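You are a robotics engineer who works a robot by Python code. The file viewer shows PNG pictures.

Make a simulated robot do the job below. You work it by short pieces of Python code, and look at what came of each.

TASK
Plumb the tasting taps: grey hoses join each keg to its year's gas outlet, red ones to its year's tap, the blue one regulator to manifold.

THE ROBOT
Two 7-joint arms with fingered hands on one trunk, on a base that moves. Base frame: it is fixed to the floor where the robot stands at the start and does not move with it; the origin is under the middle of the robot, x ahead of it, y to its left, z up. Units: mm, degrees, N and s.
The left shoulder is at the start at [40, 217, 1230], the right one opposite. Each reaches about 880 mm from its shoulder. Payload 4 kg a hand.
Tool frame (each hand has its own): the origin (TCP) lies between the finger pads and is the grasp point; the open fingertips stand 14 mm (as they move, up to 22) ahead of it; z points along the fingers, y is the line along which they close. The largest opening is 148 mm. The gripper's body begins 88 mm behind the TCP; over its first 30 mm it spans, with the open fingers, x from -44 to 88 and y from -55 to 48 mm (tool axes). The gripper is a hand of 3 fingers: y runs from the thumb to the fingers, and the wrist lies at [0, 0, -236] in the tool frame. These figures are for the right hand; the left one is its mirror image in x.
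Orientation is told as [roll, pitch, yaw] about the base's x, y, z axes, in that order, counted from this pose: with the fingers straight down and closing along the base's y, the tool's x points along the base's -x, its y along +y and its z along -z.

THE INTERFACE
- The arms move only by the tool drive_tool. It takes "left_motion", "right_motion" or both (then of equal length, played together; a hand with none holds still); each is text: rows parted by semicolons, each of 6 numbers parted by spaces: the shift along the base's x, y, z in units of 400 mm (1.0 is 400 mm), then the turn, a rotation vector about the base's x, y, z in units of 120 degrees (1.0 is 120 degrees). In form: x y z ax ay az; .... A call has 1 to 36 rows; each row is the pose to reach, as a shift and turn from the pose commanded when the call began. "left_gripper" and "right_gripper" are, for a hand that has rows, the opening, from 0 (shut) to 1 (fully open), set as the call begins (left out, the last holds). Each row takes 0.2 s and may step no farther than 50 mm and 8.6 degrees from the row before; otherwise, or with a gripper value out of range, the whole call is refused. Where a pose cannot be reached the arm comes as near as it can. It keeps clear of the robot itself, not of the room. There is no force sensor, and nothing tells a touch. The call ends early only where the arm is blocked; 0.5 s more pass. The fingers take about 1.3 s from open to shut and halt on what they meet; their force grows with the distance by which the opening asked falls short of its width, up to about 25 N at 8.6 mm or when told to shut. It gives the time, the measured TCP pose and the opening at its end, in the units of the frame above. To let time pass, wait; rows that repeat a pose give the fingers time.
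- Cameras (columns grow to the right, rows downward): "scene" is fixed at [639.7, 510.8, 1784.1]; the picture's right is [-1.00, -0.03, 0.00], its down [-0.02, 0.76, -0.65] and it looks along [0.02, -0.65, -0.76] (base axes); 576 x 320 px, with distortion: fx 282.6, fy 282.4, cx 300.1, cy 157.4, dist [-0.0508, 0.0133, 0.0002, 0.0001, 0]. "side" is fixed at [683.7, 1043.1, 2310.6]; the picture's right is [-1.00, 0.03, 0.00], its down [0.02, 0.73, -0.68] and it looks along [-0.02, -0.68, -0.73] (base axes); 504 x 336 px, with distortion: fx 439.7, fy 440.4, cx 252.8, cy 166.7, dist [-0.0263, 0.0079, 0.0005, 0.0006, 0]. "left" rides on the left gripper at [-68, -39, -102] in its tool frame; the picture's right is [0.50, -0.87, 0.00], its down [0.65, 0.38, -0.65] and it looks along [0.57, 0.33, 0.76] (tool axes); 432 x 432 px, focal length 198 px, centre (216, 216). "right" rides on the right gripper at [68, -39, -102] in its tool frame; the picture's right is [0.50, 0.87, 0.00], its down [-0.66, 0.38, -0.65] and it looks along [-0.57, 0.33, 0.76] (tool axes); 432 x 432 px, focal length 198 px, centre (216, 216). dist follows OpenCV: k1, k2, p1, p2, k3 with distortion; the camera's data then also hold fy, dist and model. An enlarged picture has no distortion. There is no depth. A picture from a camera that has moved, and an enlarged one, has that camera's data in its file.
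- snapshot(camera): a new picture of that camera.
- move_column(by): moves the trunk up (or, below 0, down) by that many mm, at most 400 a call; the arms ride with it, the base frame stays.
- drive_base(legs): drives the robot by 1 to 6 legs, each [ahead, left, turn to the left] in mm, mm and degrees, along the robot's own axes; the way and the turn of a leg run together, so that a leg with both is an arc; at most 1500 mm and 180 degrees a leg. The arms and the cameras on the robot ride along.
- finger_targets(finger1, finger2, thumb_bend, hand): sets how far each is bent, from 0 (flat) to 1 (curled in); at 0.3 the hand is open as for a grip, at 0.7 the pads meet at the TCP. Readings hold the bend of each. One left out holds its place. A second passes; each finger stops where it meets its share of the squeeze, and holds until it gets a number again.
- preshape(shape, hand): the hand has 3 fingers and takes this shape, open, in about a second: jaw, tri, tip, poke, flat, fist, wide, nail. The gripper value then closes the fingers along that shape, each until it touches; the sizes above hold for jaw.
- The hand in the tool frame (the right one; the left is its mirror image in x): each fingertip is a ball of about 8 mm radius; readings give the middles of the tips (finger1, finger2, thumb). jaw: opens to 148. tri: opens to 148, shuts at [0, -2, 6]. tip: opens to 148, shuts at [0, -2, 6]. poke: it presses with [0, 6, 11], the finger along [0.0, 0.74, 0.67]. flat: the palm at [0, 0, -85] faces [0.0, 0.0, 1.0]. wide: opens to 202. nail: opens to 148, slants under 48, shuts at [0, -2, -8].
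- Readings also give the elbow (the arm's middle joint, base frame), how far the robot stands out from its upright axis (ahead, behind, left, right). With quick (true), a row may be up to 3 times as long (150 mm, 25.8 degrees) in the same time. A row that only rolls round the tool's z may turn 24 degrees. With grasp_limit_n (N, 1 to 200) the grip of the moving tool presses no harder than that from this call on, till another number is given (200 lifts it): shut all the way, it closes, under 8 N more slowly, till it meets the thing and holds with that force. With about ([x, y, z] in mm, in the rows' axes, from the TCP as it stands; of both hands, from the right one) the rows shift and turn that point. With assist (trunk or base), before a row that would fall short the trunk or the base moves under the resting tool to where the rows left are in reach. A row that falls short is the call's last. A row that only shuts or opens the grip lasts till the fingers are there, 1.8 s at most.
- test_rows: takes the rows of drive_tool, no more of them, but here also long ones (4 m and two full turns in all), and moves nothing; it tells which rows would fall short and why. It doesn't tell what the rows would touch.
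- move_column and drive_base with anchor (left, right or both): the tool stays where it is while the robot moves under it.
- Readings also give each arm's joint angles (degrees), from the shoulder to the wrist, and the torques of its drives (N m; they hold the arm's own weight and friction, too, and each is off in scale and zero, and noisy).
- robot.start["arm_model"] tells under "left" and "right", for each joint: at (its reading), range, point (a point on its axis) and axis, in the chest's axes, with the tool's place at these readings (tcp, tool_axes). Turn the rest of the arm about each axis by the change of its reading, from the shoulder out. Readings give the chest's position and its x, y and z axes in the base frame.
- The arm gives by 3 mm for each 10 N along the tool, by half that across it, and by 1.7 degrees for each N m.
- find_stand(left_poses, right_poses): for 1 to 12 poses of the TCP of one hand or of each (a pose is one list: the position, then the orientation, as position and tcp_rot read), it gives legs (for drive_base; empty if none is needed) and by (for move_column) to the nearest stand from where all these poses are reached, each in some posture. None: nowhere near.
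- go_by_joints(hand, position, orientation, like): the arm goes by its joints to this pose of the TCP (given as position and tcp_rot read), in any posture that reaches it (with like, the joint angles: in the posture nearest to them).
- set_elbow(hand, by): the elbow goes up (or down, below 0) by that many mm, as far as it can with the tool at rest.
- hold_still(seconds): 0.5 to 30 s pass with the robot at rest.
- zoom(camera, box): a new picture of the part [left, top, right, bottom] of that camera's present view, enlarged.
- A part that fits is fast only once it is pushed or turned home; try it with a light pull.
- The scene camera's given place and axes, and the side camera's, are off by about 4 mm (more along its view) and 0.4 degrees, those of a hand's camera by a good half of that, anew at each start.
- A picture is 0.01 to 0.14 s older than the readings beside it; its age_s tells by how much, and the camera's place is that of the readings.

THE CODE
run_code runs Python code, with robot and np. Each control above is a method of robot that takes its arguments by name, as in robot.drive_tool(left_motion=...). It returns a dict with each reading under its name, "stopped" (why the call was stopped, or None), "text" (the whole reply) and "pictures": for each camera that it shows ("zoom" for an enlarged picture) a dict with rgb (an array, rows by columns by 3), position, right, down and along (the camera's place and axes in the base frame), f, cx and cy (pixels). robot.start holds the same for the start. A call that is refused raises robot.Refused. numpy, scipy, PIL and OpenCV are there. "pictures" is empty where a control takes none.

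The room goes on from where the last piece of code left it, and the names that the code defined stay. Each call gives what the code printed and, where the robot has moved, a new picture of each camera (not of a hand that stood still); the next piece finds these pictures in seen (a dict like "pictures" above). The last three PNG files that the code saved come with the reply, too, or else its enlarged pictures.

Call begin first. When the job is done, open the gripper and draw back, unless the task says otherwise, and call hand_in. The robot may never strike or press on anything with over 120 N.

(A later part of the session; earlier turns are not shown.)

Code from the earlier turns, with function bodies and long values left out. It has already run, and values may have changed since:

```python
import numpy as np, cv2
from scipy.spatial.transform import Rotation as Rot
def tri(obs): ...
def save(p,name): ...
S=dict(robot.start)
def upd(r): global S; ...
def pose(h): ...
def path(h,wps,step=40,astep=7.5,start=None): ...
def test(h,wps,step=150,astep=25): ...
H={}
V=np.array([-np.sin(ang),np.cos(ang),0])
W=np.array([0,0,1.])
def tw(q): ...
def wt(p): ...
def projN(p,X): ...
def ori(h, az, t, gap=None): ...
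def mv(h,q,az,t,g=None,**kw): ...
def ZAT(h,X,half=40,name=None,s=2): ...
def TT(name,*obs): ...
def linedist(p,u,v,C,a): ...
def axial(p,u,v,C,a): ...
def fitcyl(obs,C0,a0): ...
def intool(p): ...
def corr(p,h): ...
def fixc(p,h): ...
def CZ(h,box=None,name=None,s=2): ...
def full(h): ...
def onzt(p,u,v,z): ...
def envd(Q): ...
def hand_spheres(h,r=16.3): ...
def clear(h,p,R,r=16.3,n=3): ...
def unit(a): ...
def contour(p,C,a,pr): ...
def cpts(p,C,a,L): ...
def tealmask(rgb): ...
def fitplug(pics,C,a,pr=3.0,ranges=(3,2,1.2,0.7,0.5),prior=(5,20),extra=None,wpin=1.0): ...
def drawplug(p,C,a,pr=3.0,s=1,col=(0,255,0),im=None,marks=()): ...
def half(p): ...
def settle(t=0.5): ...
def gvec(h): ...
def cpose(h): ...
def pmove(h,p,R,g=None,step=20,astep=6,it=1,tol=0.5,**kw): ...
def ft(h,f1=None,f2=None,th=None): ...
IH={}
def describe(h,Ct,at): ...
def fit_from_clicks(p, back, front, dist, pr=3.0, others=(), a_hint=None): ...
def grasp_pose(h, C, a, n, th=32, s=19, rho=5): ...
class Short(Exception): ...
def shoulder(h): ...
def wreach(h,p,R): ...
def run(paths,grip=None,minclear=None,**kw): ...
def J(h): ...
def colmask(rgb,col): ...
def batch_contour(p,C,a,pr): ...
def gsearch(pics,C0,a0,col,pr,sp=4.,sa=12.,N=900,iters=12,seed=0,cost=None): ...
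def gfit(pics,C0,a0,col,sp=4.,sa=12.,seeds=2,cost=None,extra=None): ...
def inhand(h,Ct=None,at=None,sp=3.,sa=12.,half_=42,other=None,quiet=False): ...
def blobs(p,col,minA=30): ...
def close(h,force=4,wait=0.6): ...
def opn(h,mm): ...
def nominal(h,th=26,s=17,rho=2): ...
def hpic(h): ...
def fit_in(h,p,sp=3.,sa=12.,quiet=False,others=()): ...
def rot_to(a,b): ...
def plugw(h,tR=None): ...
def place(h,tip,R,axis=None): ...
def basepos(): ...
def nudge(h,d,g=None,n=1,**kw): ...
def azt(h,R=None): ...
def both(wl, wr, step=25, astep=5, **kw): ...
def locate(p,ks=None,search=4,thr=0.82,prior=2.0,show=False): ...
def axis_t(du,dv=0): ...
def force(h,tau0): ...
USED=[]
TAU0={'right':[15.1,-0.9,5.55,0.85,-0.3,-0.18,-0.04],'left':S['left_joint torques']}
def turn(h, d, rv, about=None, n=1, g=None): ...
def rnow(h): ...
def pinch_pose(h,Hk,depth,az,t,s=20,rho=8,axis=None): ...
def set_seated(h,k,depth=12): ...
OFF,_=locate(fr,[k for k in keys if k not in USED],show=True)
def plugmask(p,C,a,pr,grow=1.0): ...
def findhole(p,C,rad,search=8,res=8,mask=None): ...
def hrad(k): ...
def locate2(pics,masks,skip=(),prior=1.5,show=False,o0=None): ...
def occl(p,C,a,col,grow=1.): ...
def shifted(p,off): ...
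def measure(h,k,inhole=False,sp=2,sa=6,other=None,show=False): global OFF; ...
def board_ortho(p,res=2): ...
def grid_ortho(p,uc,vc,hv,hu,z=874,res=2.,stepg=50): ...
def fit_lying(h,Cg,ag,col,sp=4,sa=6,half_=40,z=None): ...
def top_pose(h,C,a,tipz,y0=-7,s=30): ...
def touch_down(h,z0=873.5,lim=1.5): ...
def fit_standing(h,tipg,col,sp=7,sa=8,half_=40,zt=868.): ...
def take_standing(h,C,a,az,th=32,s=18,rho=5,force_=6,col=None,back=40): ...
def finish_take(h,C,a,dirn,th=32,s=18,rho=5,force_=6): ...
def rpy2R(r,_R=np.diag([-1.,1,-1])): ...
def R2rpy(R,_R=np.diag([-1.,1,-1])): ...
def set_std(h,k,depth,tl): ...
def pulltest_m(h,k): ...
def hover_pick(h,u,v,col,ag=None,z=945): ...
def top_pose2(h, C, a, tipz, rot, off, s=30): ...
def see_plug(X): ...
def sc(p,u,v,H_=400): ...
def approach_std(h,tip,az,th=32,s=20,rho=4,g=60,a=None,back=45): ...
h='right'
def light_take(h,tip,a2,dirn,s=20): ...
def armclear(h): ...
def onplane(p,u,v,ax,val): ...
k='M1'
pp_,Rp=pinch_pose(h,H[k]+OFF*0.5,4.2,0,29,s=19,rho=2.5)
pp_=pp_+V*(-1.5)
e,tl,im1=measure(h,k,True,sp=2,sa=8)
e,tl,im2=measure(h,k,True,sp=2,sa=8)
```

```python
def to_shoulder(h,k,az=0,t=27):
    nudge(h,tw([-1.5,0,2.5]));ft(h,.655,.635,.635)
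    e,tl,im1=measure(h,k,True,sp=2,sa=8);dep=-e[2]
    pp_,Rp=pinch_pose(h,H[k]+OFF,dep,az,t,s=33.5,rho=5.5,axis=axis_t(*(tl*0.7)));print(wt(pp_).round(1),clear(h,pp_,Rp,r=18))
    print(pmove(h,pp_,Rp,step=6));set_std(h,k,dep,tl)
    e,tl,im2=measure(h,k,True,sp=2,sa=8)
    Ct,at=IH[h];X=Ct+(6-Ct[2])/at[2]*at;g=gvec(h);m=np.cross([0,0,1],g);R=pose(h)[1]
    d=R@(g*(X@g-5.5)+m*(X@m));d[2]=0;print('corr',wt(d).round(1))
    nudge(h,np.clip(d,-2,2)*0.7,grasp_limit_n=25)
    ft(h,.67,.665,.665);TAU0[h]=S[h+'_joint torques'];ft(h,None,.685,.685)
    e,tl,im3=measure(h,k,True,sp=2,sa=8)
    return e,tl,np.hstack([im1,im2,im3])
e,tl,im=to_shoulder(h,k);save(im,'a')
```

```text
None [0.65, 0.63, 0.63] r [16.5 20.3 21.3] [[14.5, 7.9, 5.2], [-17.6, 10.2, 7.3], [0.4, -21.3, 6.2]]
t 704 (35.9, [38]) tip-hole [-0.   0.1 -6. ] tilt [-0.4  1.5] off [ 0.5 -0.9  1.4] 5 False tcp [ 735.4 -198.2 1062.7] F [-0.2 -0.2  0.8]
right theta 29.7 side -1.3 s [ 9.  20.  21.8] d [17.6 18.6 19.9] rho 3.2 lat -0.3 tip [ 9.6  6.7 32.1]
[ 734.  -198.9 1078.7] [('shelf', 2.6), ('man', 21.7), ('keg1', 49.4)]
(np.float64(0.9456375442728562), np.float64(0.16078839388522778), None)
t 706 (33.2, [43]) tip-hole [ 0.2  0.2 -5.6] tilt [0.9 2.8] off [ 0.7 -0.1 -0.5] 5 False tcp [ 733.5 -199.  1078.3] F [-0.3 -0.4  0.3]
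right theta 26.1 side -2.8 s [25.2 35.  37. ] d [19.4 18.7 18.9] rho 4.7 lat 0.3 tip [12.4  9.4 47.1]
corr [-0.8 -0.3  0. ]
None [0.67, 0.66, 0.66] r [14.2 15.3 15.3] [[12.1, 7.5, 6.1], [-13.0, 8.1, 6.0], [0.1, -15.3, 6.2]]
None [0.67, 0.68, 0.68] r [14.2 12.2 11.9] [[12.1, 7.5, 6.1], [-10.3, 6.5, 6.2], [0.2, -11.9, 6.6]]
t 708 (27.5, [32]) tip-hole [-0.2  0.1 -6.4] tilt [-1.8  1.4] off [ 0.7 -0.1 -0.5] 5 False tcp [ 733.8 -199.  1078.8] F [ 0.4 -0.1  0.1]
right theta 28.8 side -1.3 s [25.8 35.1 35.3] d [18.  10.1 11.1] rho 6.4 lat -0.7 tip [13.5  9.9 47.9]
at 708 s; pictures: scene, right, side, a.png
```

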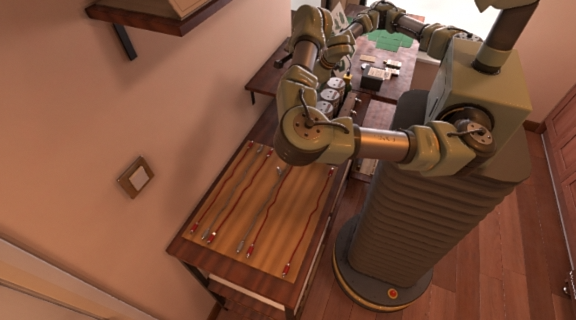

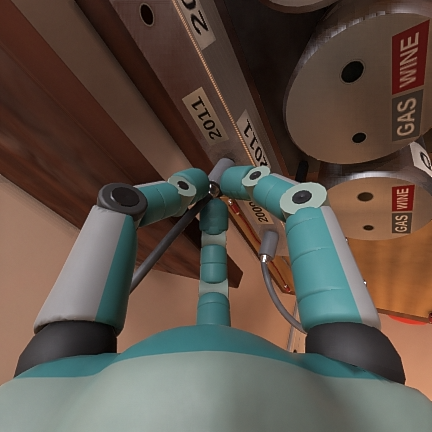

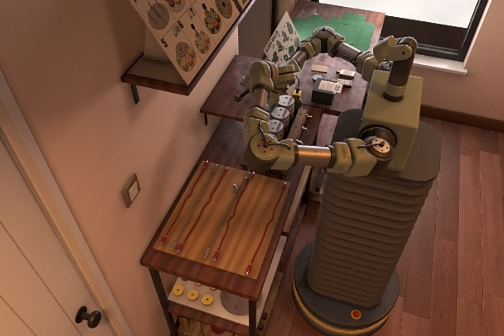

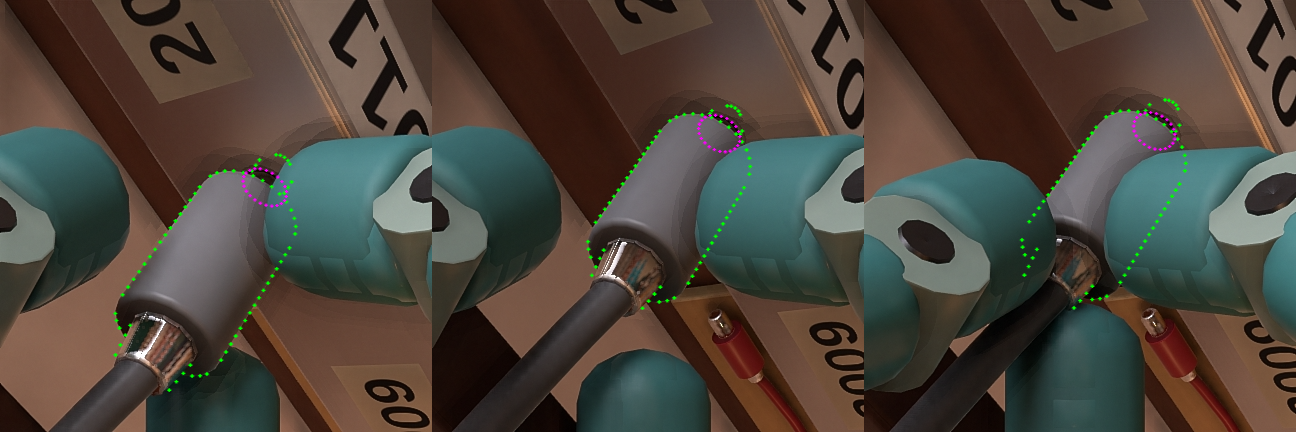

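```python
def push_home(h,k,first=(1,0),n=7,step=3.5,zstop=None,Fmax=18):
    ims=[];zstop=zstop or H[k][2]+30.0;Fp=0
    for i in range(n):
        nudge(h,tw([first[0]*(i==0),first[1]*(i==0),-step]))
        e,tl,im=measure(h,k,True,sp=2,sa=5);ims.append(im);F=force(h,TAU0[h])[2];z=pose(h)[0][2]-OFF[2]
        if F>Fmax or z<zstop or (F<Fp-4):break
        Fp=F
    return np.hstack(ims[-3:])
save(push_home(h,k),'a')
```

```text
t 709 (24.7, [25]) tip-hole [-0.2  0.2 -6.2] tilt [-1.9  2.6] off [ 0.1 -0.9  0.6] 5 False tcp [ 734.4 -199.4 1076.3] F [-0.5 -0.2  3.6]
right theta 28.9 side -2.6 s [23.1 32.2 32.9] d [17.5 10.4 10.7] rho 5.8 lat -0.3 tip [12.6 10.  45.3]
t 710 (25.6, [24]) tip-hole [-0.1  0.3 -6.8] tilt [-1.2  2.5] off [0.8 0.1 0.2] 5 False tcp [ 734.7 -198.8 1074.4] F [-0.   0.2  5.8]
right theta 28.4 side -2.5 s [22.  32.2 31.5] d [16.6 10.5 10.3] rho 4.7 lat 0.2 tip [12.8  9.3 43.9]
t 711 (24.6, [24]) tip-hole [-0.2  0.3 -7.5] tilt [-1.9  3.4] off [ 0.7 -0.4  0.6] 5 False tcp [ 734.7 -198.7 1072.3] F [-0.  -0.3  9.9]
right theta 29.4 side -3.4 s [20.3 30.9 29.7] d [17.  10.7 11.2] rho 5.3 lat 0.8 tip [12.4  9.1 42.6]
t 712 (24.8, [23]) tip-hole [-0.1  0.3 -7.9] tilt [-1.1  2.7] off [0.2 0.7 0.2] 5 False tcp [ 735.4 -197.9 1070.2] F [ 0.4  0.7 11.1]
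right theta 28.7 side -2.7 s [18.9 28.9 30.9] d [15.9 11.  10.1] rho 3.9 lat 1.0 tip [12.7  8.4 40.8]
t 712 (20.8, [20]) tip-hole [ -0.4  -0.1 -12.3] tilt [-1.4 -0.8] off [0.1 0.2 0.7] 5 False tcp [ 735.9 -198.  1067.7] F [-0.2 -1.1 13.8]
right theta 28.9 side 0.9 s [20.6 30.6 30.1] d [15.3 11.3 11.1] rho 3.3 lat -1.3 tip [14.1  8.8 42.1]
t 713 (22.2, [23]) tip-hole [ -0.3  -0.2 -12. ] tilt [-1.8  0.3] off [-0.8 -0.2  1.5] 5 False tcp [ 734.3 -196.4 1067.2] F [-2.2  2.4 15.2]
right theta 29.6 side -0.1 s [20.8 30.3 29.3] d [16.5 10.5 11. ] rho 5.6 lat 1.3 tip [13.5  6.4 42.2]
t 714 (22.9, [21]) tip-hole [ -0.5  -0.1 -12.5] tilt [-2.  -0.5] off [0.8 0.2 0.2] 5 False tcp [ 735.5 -198.  1065.9] F [ 0.   1.2 20.3]
right theta 30.1 side 0.7 s [18.7 29.2 28.8] d [15.3 10.4 11.1] rho 4.1 lat -0.9 tip [13.6  8.4 40.6]
at 714 s; pictures: scene, right, side, a.png
```

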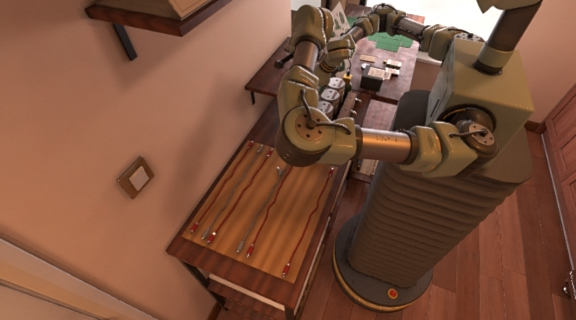

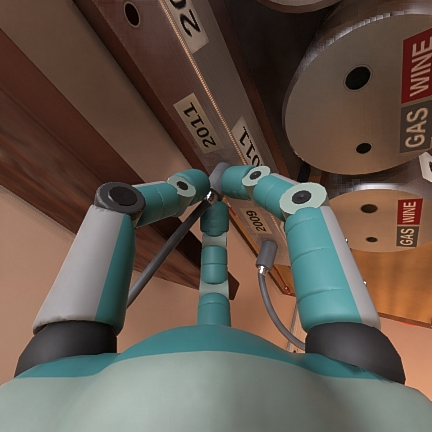

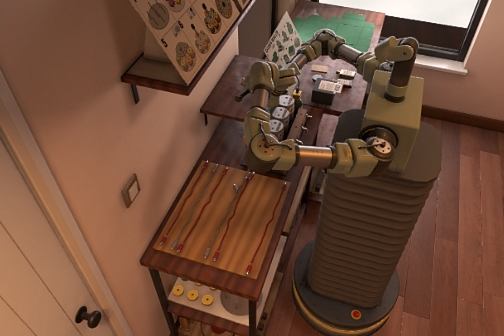

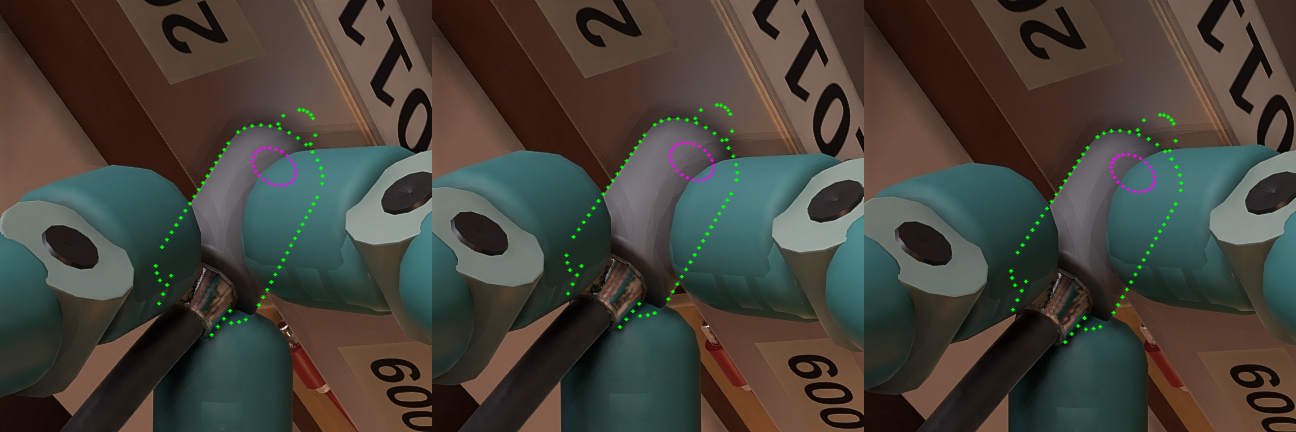

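```python
nudge(h,[0,0,12],n=3)
e,tl,im=pulltest_m(h,k);save(im,'a')
USED.append('M1')
def lineclear(h,p,R,k,r=18,hs=(32,50,70,90,110,140,170)):
    sp=hand_spheres(h,r);Q=sp[:,:3]@R.T+p
    return [int(round((np.linalg.norm(Q-(H[k]+W*z),axis=1)-sp[:,3]).min()-3)) for z in hs]
for az_,t_ in ((0,28),(15,28),(25,30),(35,32),(-15,28),(-30,32)):
    p_,R_=pinch_pose('right',H['M2'],5,az_,t_,s=19,rho=3);print(az_,t_,clear('right',p_,R_,n=1),lineclear('right',p_,R_,'K2g'))
```

```text
None [0.57, 0.62, 0.61] r [31.3 22.9 22.5] [[27.1, 15.6, 6.5], [-19.5, 12.0, 6.2], [0.4, -22.5, 6.3]]
None [0.57, 0.64, 0.69] r [31.3 17.4 12.8] [[27.1, 15.6, 6.5], [-14.2, 10.1, 9.1], [-0.3, -12.8, 8.1]]
pull 1.1 [ 2.4 -0.5 -5.1]
pull 2.0 [  2.2  -0.6 -10.1]
None [0.6, 0.6, 0.61] r [27.1 26.4 24.6] [[23.3, 13.8, 5.5], [-23.1, 12.8, 8.2], [-0.8, -24.6, 5.8]]
t 722 (40.5, [49]) tip-hole [  0.   -0.3 -11.8] tilt [ 0.4 -2.4] off [ 0.  -0.  -0.1] 3 False tcp [ 731.4 -196.2 1058.3] F [-1.1  4.1 -4.1]
right theta 26.7 side 2.4 s [ 6.2 23.  23. ] d [31.  23.6 21.5] rho 7.4 lat 0.1 tip [ 7.2  2.5 35.6]
0 28 [('shelf', 1.8)] [28, 15, 10, 7, 7, -9, -19]
15 28 [('shelf', -5.0)] [38, 30, 26, 26, 23, 3, -4]
25 30 [('shelf', -9.1)] [45, 39, 38, 39, 29, 8, 6]
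35 32 [('shelf', -13.0)] [52, 49, 47, 36, 27, 13, 12]
-15 28 [('shelf', -5.0)] [24, 9, 2, -4, -1, -24, -26]
-30 32 [('shelf', -10.6)] [25, 14, 10, 8, 6, -13, -19]
at 723 s; pictures: scene, right, side, a.png
```

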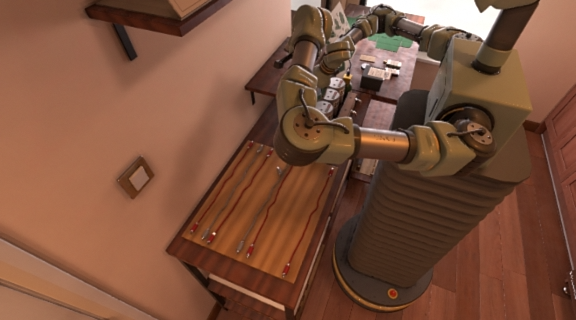

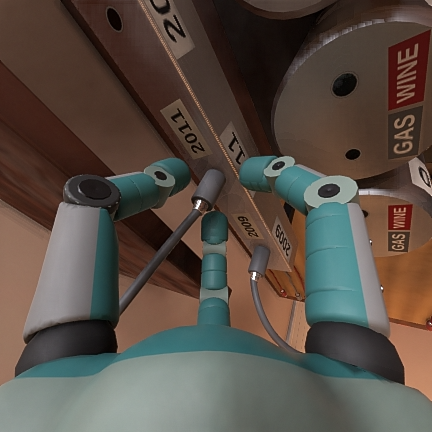

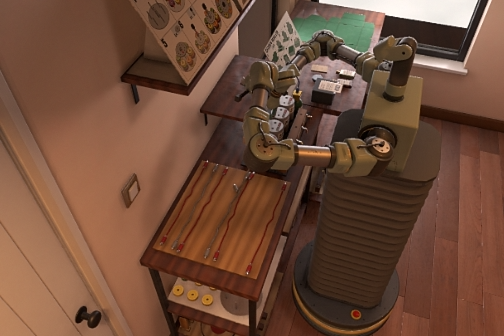

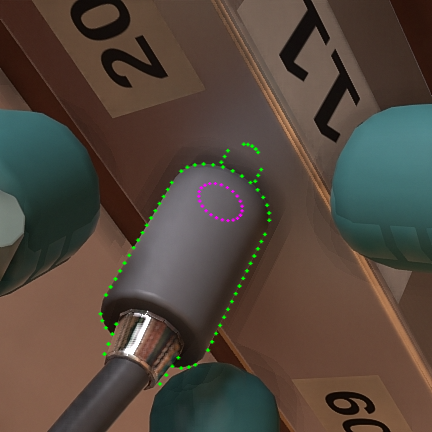

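```python
t_,R_=pose('right')
run({'right':path('right',[(t_+tw([-20,0,8]),None),(t_+tw([-70,-10,45]),None),(tw([580,-360,1170]),ori('right',60,32))],20,6)})
def hookR(h,az,up,roll):
    # fingers point along az, 'up' degrees above the level; roll about the tool's z from 'gap up'
    return ori(h,az,90+up)@Rot.from_rotvec([0,0,np.radians(roll)]).as_matrix()
Rh=hookR('left',-90,10,-60)
for n_,d_ in (('f1',[-.87,.5,0]),('f2',[.87,.5,0]),('th',[0,-1,0]),('z',[0,0,1])):print(n_,wt(Rh@d_).round(2),wt(pose('left')[1]@d_).round(2))
Q0=tw([560,-180,1340])
print(J('left'),np.degrees(Rot.from_matrix(Rh@pose('left')[1].T).magnitude()))
print(test('left',[(Q0,Rh),(tw([615,-197,1260]),Rh)]))
save(np.hstack([CZ('left',[130,130,300,300],None,s=1)['rgb'],full('right')['rgb']]),'a')
```

```text
f1 [-0.87 -0.09 -0.5 ] [-0.38  0.65 -0.67]
f2 [0.   0.17 0.99] [-0.56 -0.76  0.34]
th [ 0.87 -0.09 -0.49] [0.94 0.11 0.33]
z [ 0.   -0.98  0.17] [ 0.33 -0.57 -0.75]
[103, 32, -77, 108, -109, 78, 59] 78.70284979078764
every row is in reach
left fingertips at the last pose, as now bent (base frame): [[506.0, -388.0, 1259.0], [515.0, -382.0, 1274.0], [516.0, -390.0, 1257.0]]
at 727 s; pictures: scene, right, side, a.png
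```

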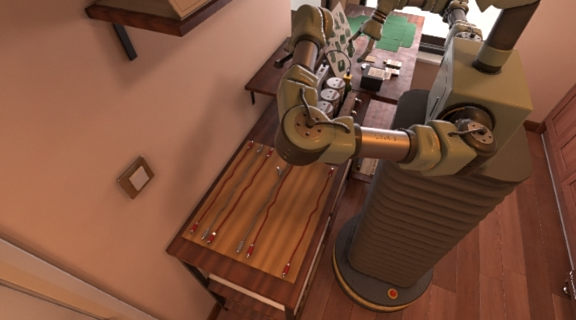

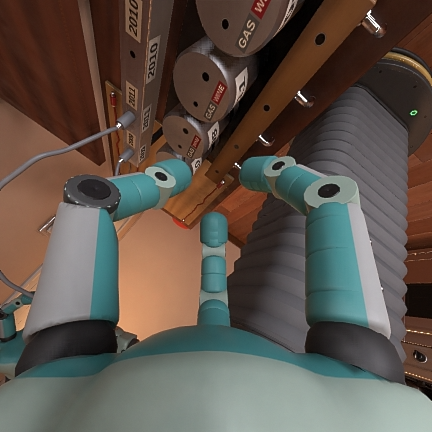

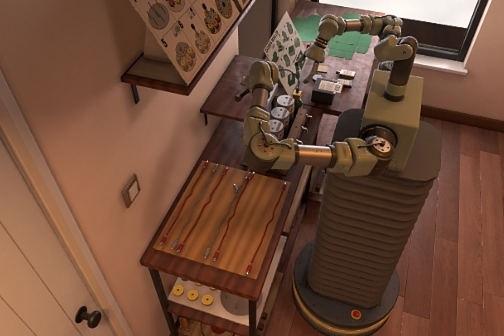

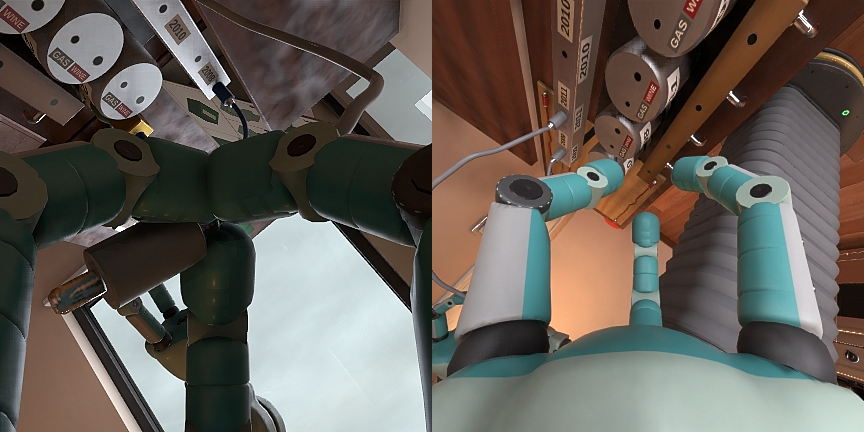

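```python
run({'left':path('left',[(Q0,Rh)],18,5)});settle(0.5)
print(S['left_bend'],S['left_fingertips'],J('left'))
save(np.hstack([CZ('left',[110,110,320,320],None,s=1)['rgb']]),'a');ZAT('side',Q0,45,'b',s=1.2)
```

```text
[0.75, 0.71, 0.66] [[-3.1, 5.9, -5.2], [14.6, 9.0, -10.6], [-0.6, -4.0, -6.3]] [53, 17, -52, 126, -117, 33, 110]
at 732 s; pictures: scene, left, side, a.png, b.png
```

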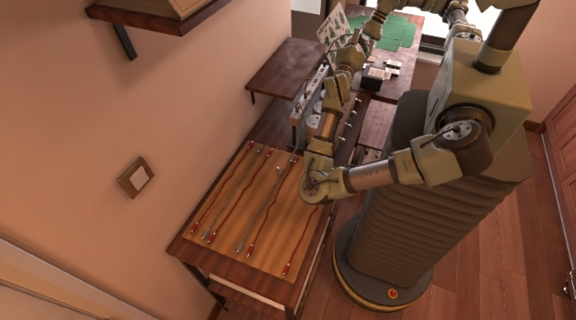

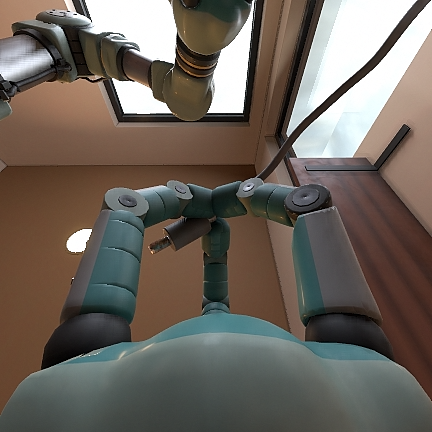

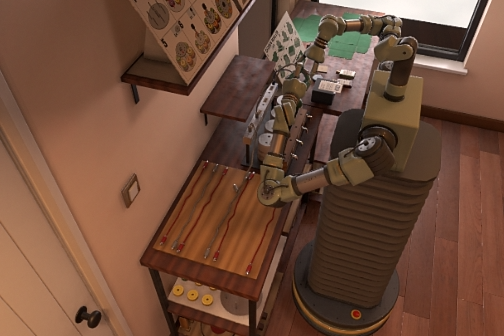

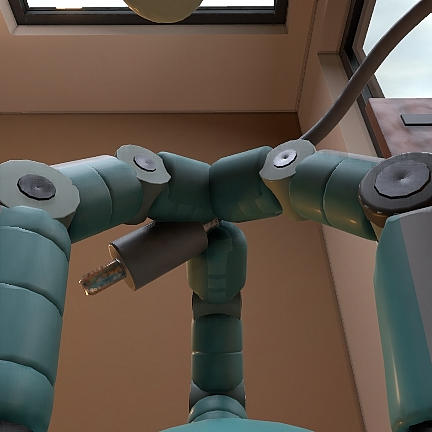

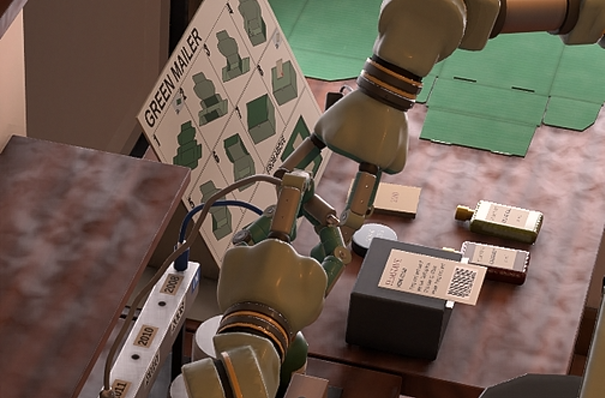

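```python
Rh=hookR('left',-100,20,-60)
run({'left':path('left',[(tw([575,-235,1335]),Rh)],15,4)})
im0=CZ('left',[110,110,320,320],None,s=1)['rgb']
ft('left',None,.62,None)
im1=CZ('left',[110,110,320,320],None,s=1)['rgb']
save(np.hstack([im0,im1]),'a');ZAT('side',pose('left')[0],45,'b',s=1.2)
```

```text
None [0.74, 0.69, 0.66] r [ 6.5 18.3  3.8] [[-2.3, 6.1, -5.3], [15.9, 9.0, -5.6], [-0.7, -3.7, -6.6]]
at 735 s; pictures: scene, left, side, a.png, b.png
```

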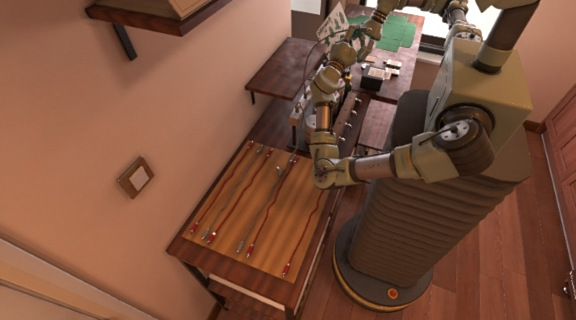

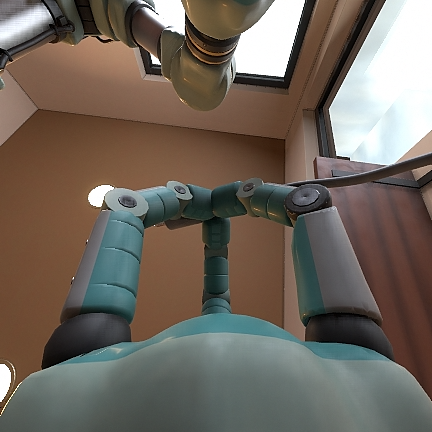

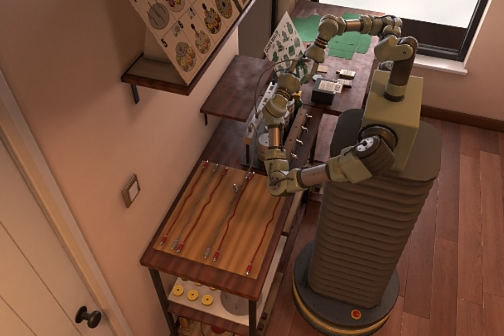

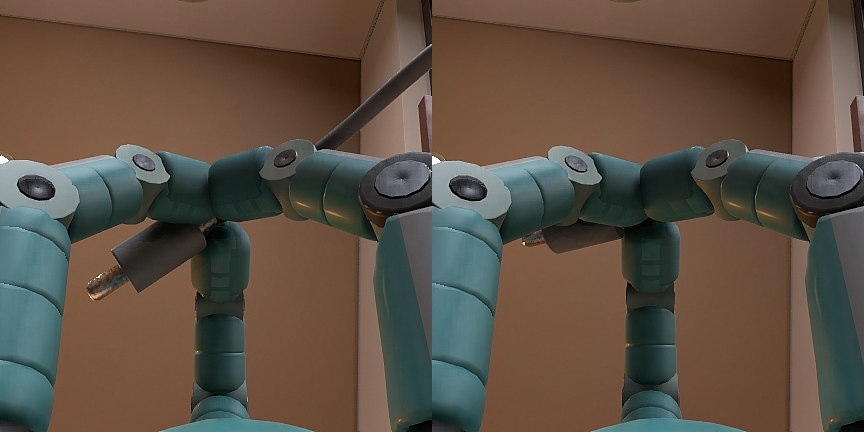

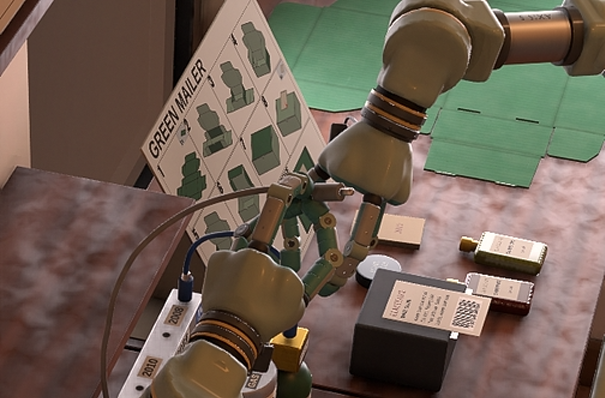

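```python
ft('left',None,.58,None);settle(0.7);print(S['left_fingertips'])
im1=CZ('left',[90,90,340,340],None,s=1)['rgb']
save(im1,'a');ZAT('side',pose('left')[0],45,'b',s=1.2)
```

```text
None [0.74, 0.57, 0.85] r [ 7.3 31.1  3. ] [[-2.2, 7.0, -5.0], [26.6, 16.1, 6.3], [-0.2, -3.0, -6.5]]
[[-2.2, 7.0, -5.0], [26.6, 16.1, 6.3], [0.1, -3.5, -6.9]]
at 739 s; pictures: scene, side, a.png, b.png
```

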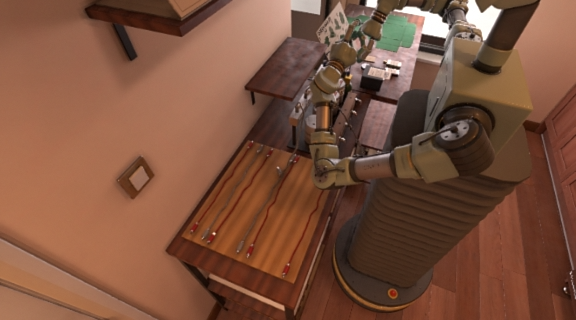

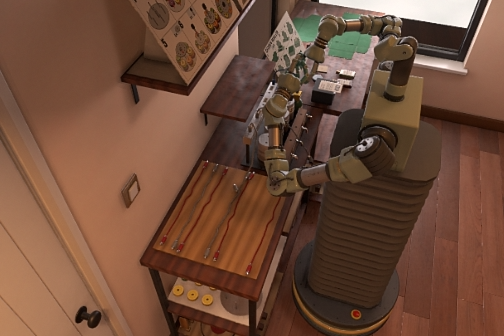

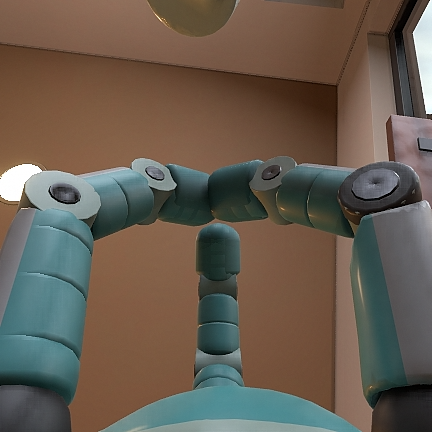

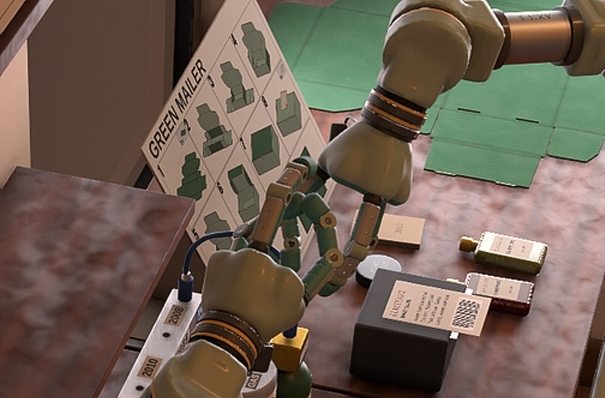

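```python
run({'left':path('left',[(tw([560,-60,1340]),hookR('left',-90,-10,-40)),(tw([600,200,1250]),ori('left',-70,30))],30,6)})
upd(robot.preshape(shape='jaw',hand='left'))
pa=CZ('scene',[270,70,390,190],'a',s=1.6);pb=CZ('side',[230,80,350,200],'b',s=1.6);save(full('right'),'c')
```

```text
at 744 s; pictures: scene, left, side, a.png, b.png, c.png
```

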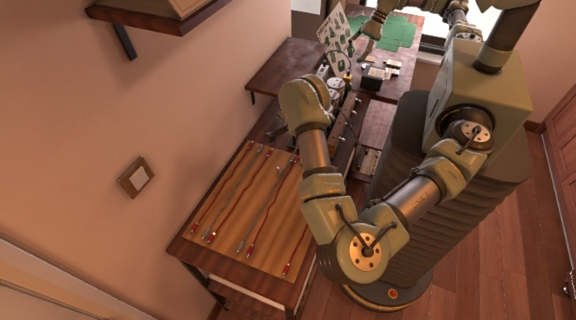

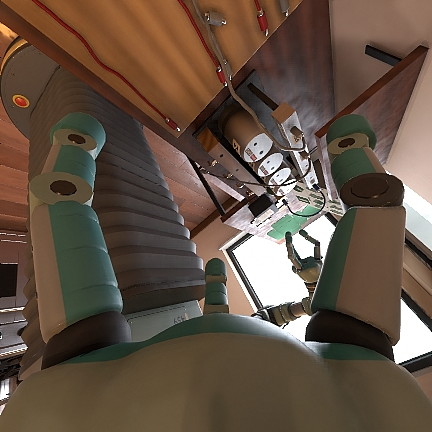

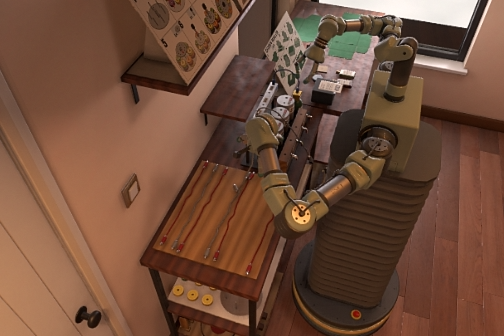

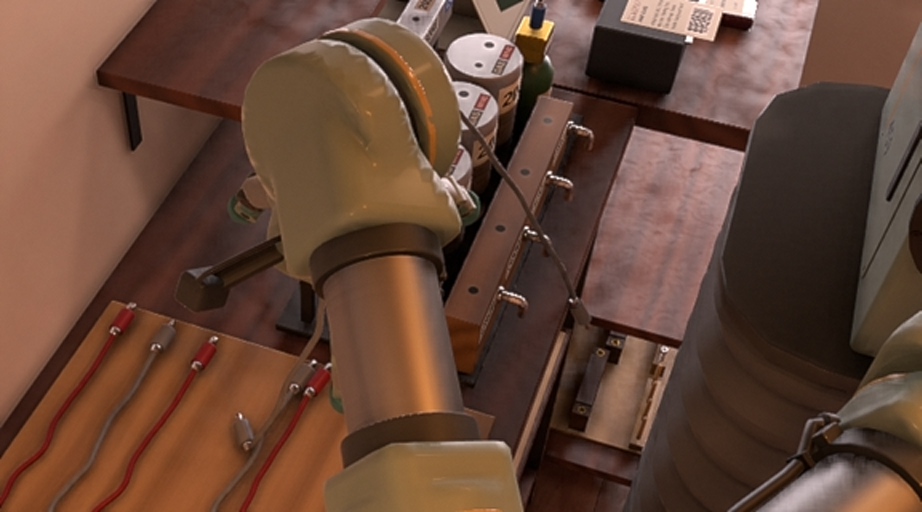

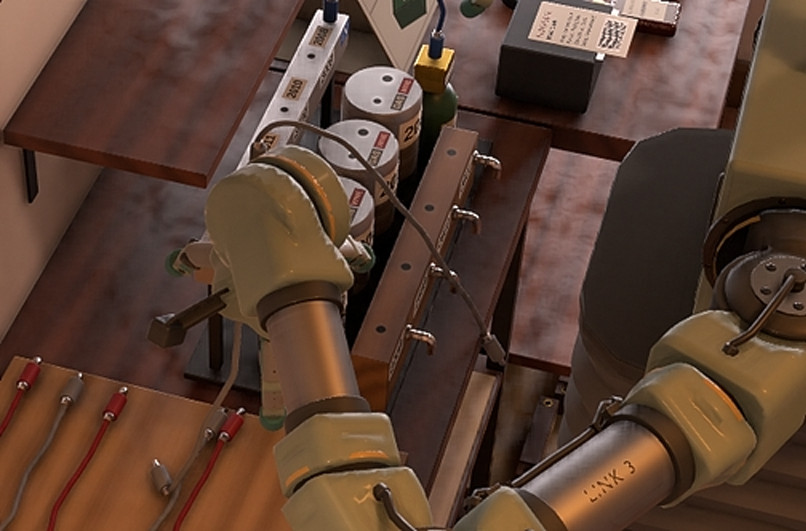

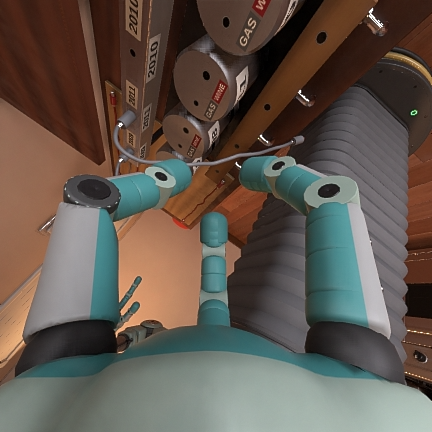

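```python
pr=full('right')
X=TT('plug',(pa,580,313),(pb,493,348),(pr,298,140))
ps=see_plug(X)
```

```text
plug [ 482.3 -216.8  838.2] [0.6, 0.8, 0.8]
at 744 s; pictures: a.png
```

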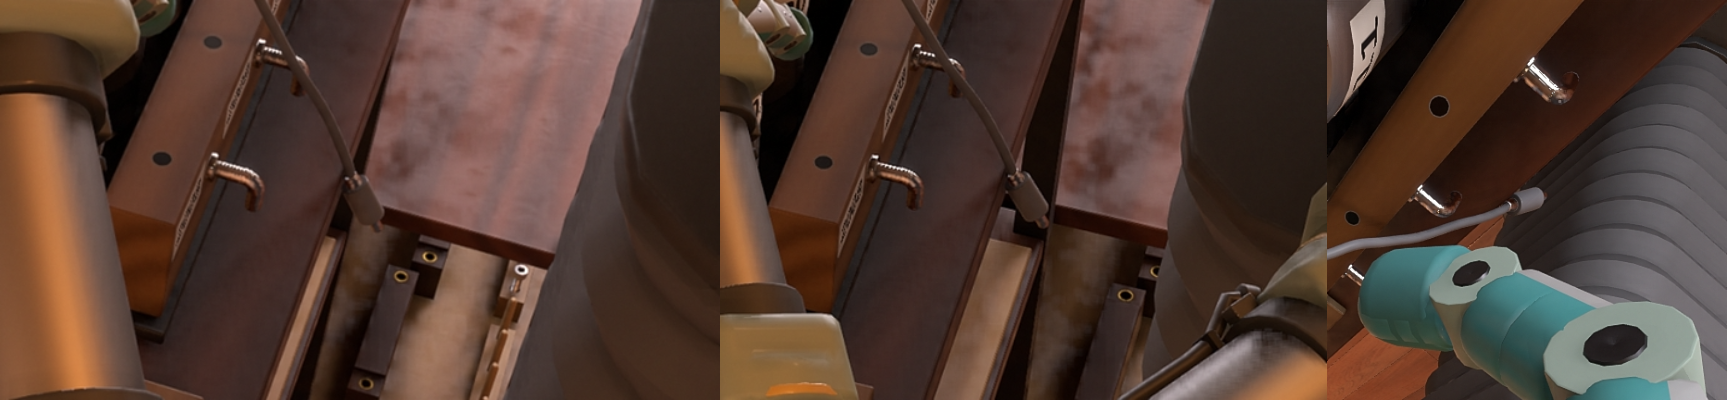

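```python
pb=CZ('side',[250,95,330,175],None,s=2);pr=CZ('right',[100,60,320,280],None,s=2)
save(pb,'a');save(pr,'b')
```

```text
at 744 s; pictures: a.png, b.png
```

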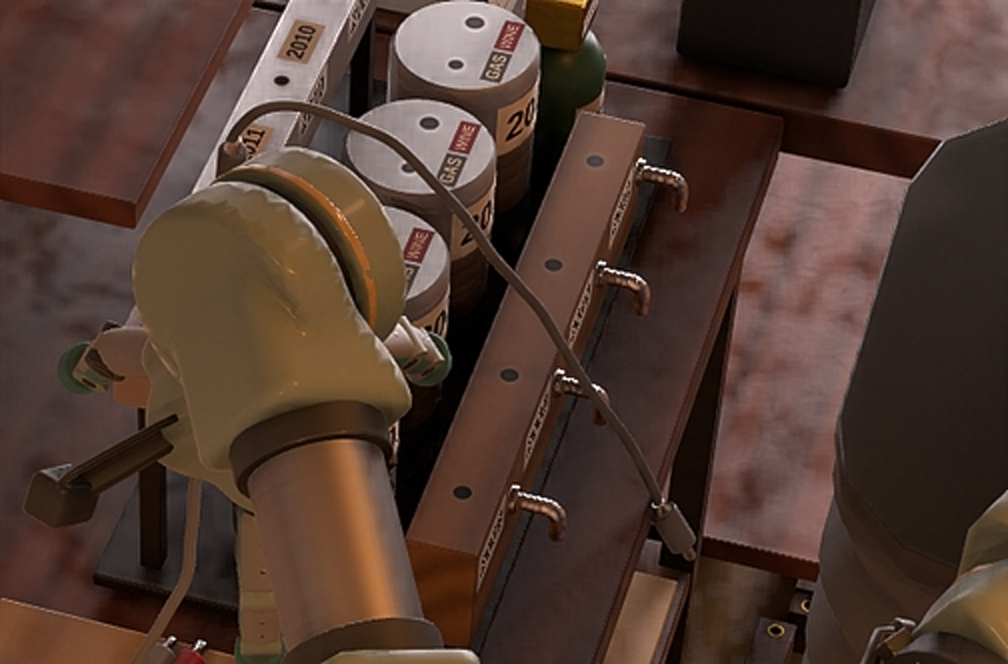

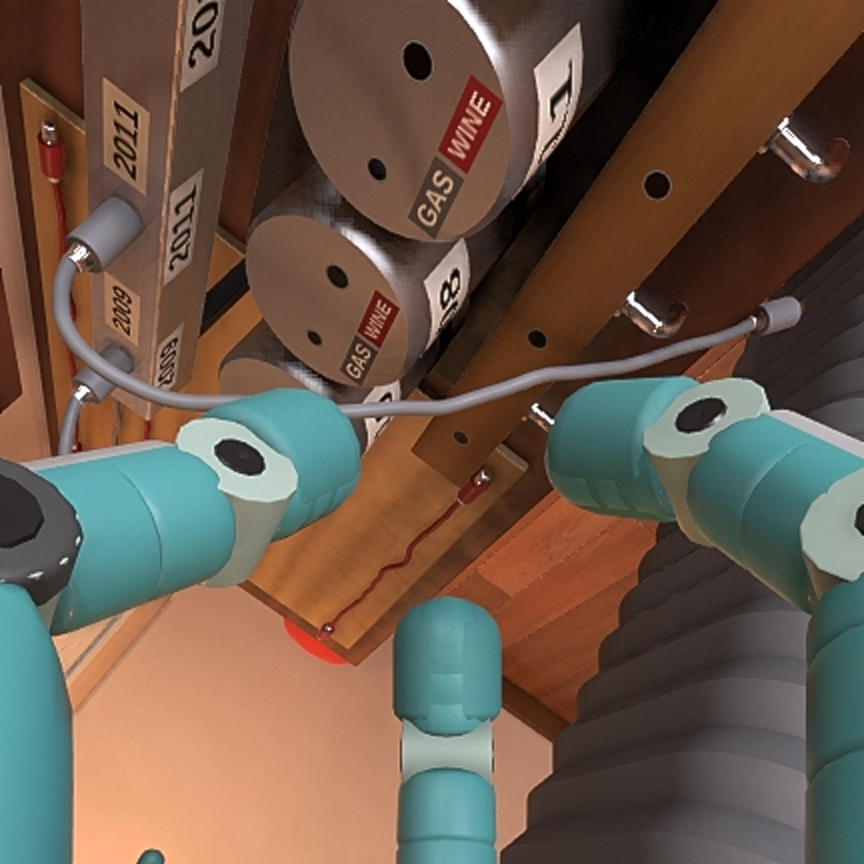

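```python
def trace3(p1,l1,p2,l2):
    l2=np.array(l2,float);d2=np.vstack([l2[i]+(l2[i+1]-l2[i])*s for i in range(len(l2)-1) for s in np.linspace(0,1,20,endpoint=False)])
    out=[];j0=0
    for u,v in l1:
        c=[tri([(p1,u,v),(p2,*q)]) for q in d2];er=np.array([x[1][0] for x in c]);er[:j0]=99
        loc=[j for j in range(len(er)) if er[j]<=er[max(j-3,0):j+4].min() and er[j]<1.5]
        j=loc[0] if loc else int(er.argmin());j0=j;out.append(c[j][0]);print(wt(c[j][0]).round(),er[j],j)
    return np.array(out)
HL=trace3(pb,[(300,108),(350,122),(400,147),(450,197),(500,265),(540,312),(575,365),(610,418),(650,482)],pr,[(68,270),(64,310),(85,355),(130,385),(200,403),(350,411),(440,408),(490,393),(545,374),(625,367),(690,346),(755,323)])
print(np.cumsum(np.linalg.norm(np.diff(HL[::-1],axis=0),axis=1)).round())
```

```text
[ 703. -200. 1097.] 0.1 48
[ 676. -204. 1091.] 0.0 73
[ 651. -210. 1077.] 0.2 88
[ 622. -209. 1051.] 0.1 102
[ 592. -207. 1013.] 0.1 129
[ 569. -215.  979.] 0.1 160
[ 547. -212.  949.] 0.1 175
[ 525. -213.  915.] 0.2 193
[ 499. -216.  871.] 0.1 214
[ 51.  92. 129. 171. 220. 258. 289. 316.]
at 744 s; pictures: none, as the robot has not moved
```

```python
def hose_poses(h,P,d,zdir,depth=10):
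    d=unit(d);z=unit(zdir-(zdir@d)*d);out=[]
    for r_ in range(0,360,60):
        R=np.c_[d,np.cross(z,d),z]@Rot.from_rotvec([0,0,np.radians(r_)]).as_matrix();out.append((P+depth*z,R))
    return out
P_=(HL[4]*0.45+HL[5]*0.55);d_=HL[4]-HL[5]+0.3*(HL[3]-HL[6])
cands=hose_poses('left',P_,d_,tw([0.55,-0.72,-0.42]),depth=16)
for p_,R_ in cands:
    print(wt(p_).round(),azt('left',R_),clear('left',p_,R_,r=26,n=2),'cam',wt(R_@[-.87,-.5,0]).round(1),round(np.degrees(Rot.from_matrix(R_@pose('left')[1].T).magnitude())),test('left',[(p_-R_[:,2]*70+W*60,R_),(p_,R_)])[:50].replace('\n',' '))
```

```text
[ 589. -223.  989.] (np.float64(30.2), np.float64(28.1), np.float64(-68.0)) [('taps', -0.4), ('keg1', 4.6)] cam [-0.2  0.2 -0.9] 85 left hand would fall short: row 3, 4, 5 (row 3: jo
[ 589. -223.  989.] (np.float64(-49.0), np.float64(70.7), np.float64(-0.1)) [('keg1', -1.7), ('tap', -0.7)] cam [ 0.5  0.7 -0.5] 46 left hand would fall short: row 2, 3, 4 (row 2: jo
[ 589. -223.  989.] (np.float64(-128.2), np.float64(28.2), np.float64(68.0)) [('keg1', 4.6), ('tap', 20.2)] cam [0.8 0.4 0.5] 62 left hand would fall short: row 1, 2, 3, 4 (row 1:
[ 589. -223.  989.] (np.float64(-149.8), np.float64(-28.1), np.float64(68.0)) [('keg1', -1.7), ('tap', -0.7)] cam [ 0.2 -0.2  0.9] 112 left hand would fall short: row 2, 3, 4, 5, 6 (row
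[ 589. -223.  989.] (np.float64(131.0), np.float64(-70.7), np.float64(0.1)) [('keg1', 4.6), ('tap', 20.2)] cam [-0.5 -0.7  0.5] 167 left hand would fall short: row 2, 3, 4, 5, 6, 7, 
[ 589. -223.  989.] (np.float64(51.8), np.float64(-28.2), np.float64(-68.0)) [('keg1', -1.7), ('tap', -0.7)] cam [-0.8 -0.4 -0.5] 138 left hand would fall short: row 5, 6, 7 (row 5: jo
at 744 s; pictures: scene, side
```

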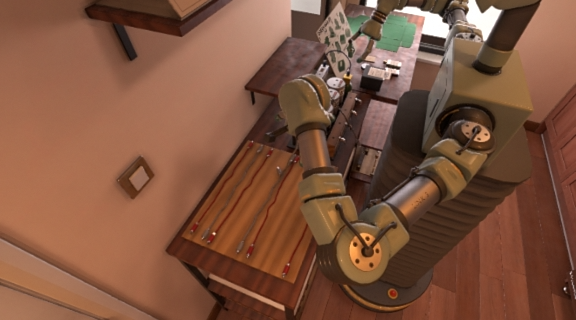

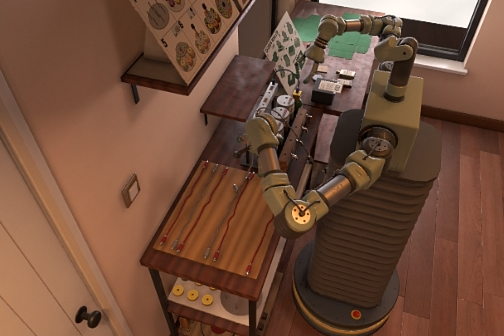

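```python
P_=(HL[2]*0.5+HL[3]*0.5);d_=HL[2]-HL[3]
for zd in ([0.5,-0.45,-0.72],):
  cands=hose_poses('left',P_,unit(d_)+tw([0.25,0,-0.1]),tw(zd),depth=14)
  for p_,R_ in cands:
    print(wt(p_).round(),wt(R_[:,2]).round(2),np.round(azt('left',R_)),clear('left',p_,R_,r=28,n=2),'cam',wt(R_@[-.87,-.5,0]).round(1),round(np.degrees(Rot.from_matrix(R_@pose('left')[1].T).magnitude())),test('left',[(p_-R_[:,2]*70+W*60,R_),(p_,R_)])[:150].replace('\n',' '))
```

```text
[ 642. -216. 1053.] [ 0.44 -0.46 -0.77] [ 26.  14. -37.] [('keg1', 18.9), ('keg2', 35.8)] cam [-0.6  0.5 -0.6] 89 every row is in reach left fingertips at the last pose, as now bent (base frame): [[451.0, -434.0, 1031.0], [565.0, -479.0, 1102.0], [572.0, -365.0, 1
[ 642. -216. 1053.] [ 0.44 -0.46 -0.77] [-36.  39.  -6.] [('keg1', 12.2), ('keg2', 41.9)] cam [ 0.2  0.9 -0.4] 32 every row is in reach left fingertips at the last pose, as now bent (base frame): [[494.0, -374.0, 1000.0], [486.0, -488.0, 1082.0], [607.0, -418.0, 1
[ 642. -216. 1053.] [ 0.44 -0.46 -0.77] [-105.   23.   33.] [('keg1', 18.9), ('keg2', 35.8)] cam [0.9 0.4 0.2] 36 every row is in reach left fingertips at the last pose, as now bent (base frame): [[572.0, -365.0, 1019.0], [450.0, -435.0, 1031.0], [565.0, -479.0, 1
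[ 642. -216. 1053.] [ 0.44 -0.46 -0.77] [-154.  -14.   37.] [('keg1', 12.2), ('keg2', 41.9)] cam [ 0.6 -0.5  0.6] 93 every row is in reach left fingertips at the last pose, as now bent (base frame): [[607.0, -418.0, 1069.0], [493.0, -373.0, 999.0], [486.0, -487.0, 10
[ 642. -216. 1053.] [ 0.44 -0.46 -0.77] [144. -39.   6.] [('keg1', 18.9), ('keg2', 35.8)] cam [-0.2 -0.9  0.4] 152 every row is in reach left fingertips at the last pose, as now bent (base frame): [[564.0, -478.0, 1101.0], [572.0, -364.0, 1018.0], [451.0, -435.0, 1
[ 642. -216. 1053.] [ 0.44 -0.46 -0.77] [ 75. -23. -33.] [('keg1', 12.2), ('keg2', 41.9)] cam [-0.9 -0.4 -0.2] 148 left hand would fall short: row 5, 6, 7 (row 5: joint 5, 7 at its end (1 is at the shoulder); short by 8.0 mm and 3.0 degrees; another posture of the
at 744 s; pictures: scene, side
```

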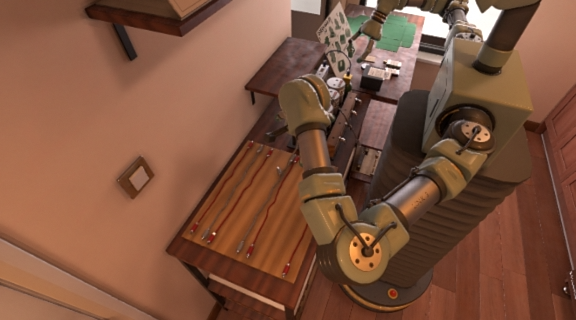

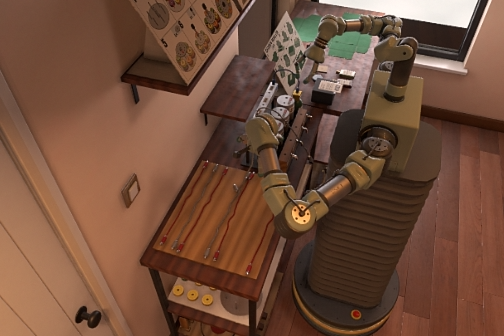

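```python
def centre_on_hose(h,p,R,d,r):
    sg=1 if h=='right' else -1;E=[R@[sg*np.cos(np.radians(a)),np.sin(np.radians(a)),0] for a in (30,150,270)]
    i=int(np.argmin([abs(e@d) for e in E]));return p-E[i]*r/4
p_,R_=cands[2];p_=centre_on_hose('left',p_,R_,unit(d_),32);print(wt(p_),clear('left',p_,R_,r=32))
run({'left':path('left',[(p_-R_[:,2]*110+W*50,R_),(p_-R_[:,2]*55,R_)],30,6)},grip={'left':48/148})
def markline(h,L):
    p=full(h);im=p['rgb'].copy()
    for u in projN(p,np.array(L)):cv2.circle(im,(int(u[0]),int(u[1])),2,(0,255,0),-1)
    return im
im0=markline('left',HL)
run({'left':path('left',[(p_,R_)],15,6)})
save(np.hstack([im0,markline('left',HL),full('right')['rgb']]),'a')
```

```text
[ 640.51342126 -222.82914439 1056.04248626] [('keg1', 20.4), ('keg2', 34.9), ('keg0', 43.3)]
at 750 s; pictures: scene, left, side, a.png
```

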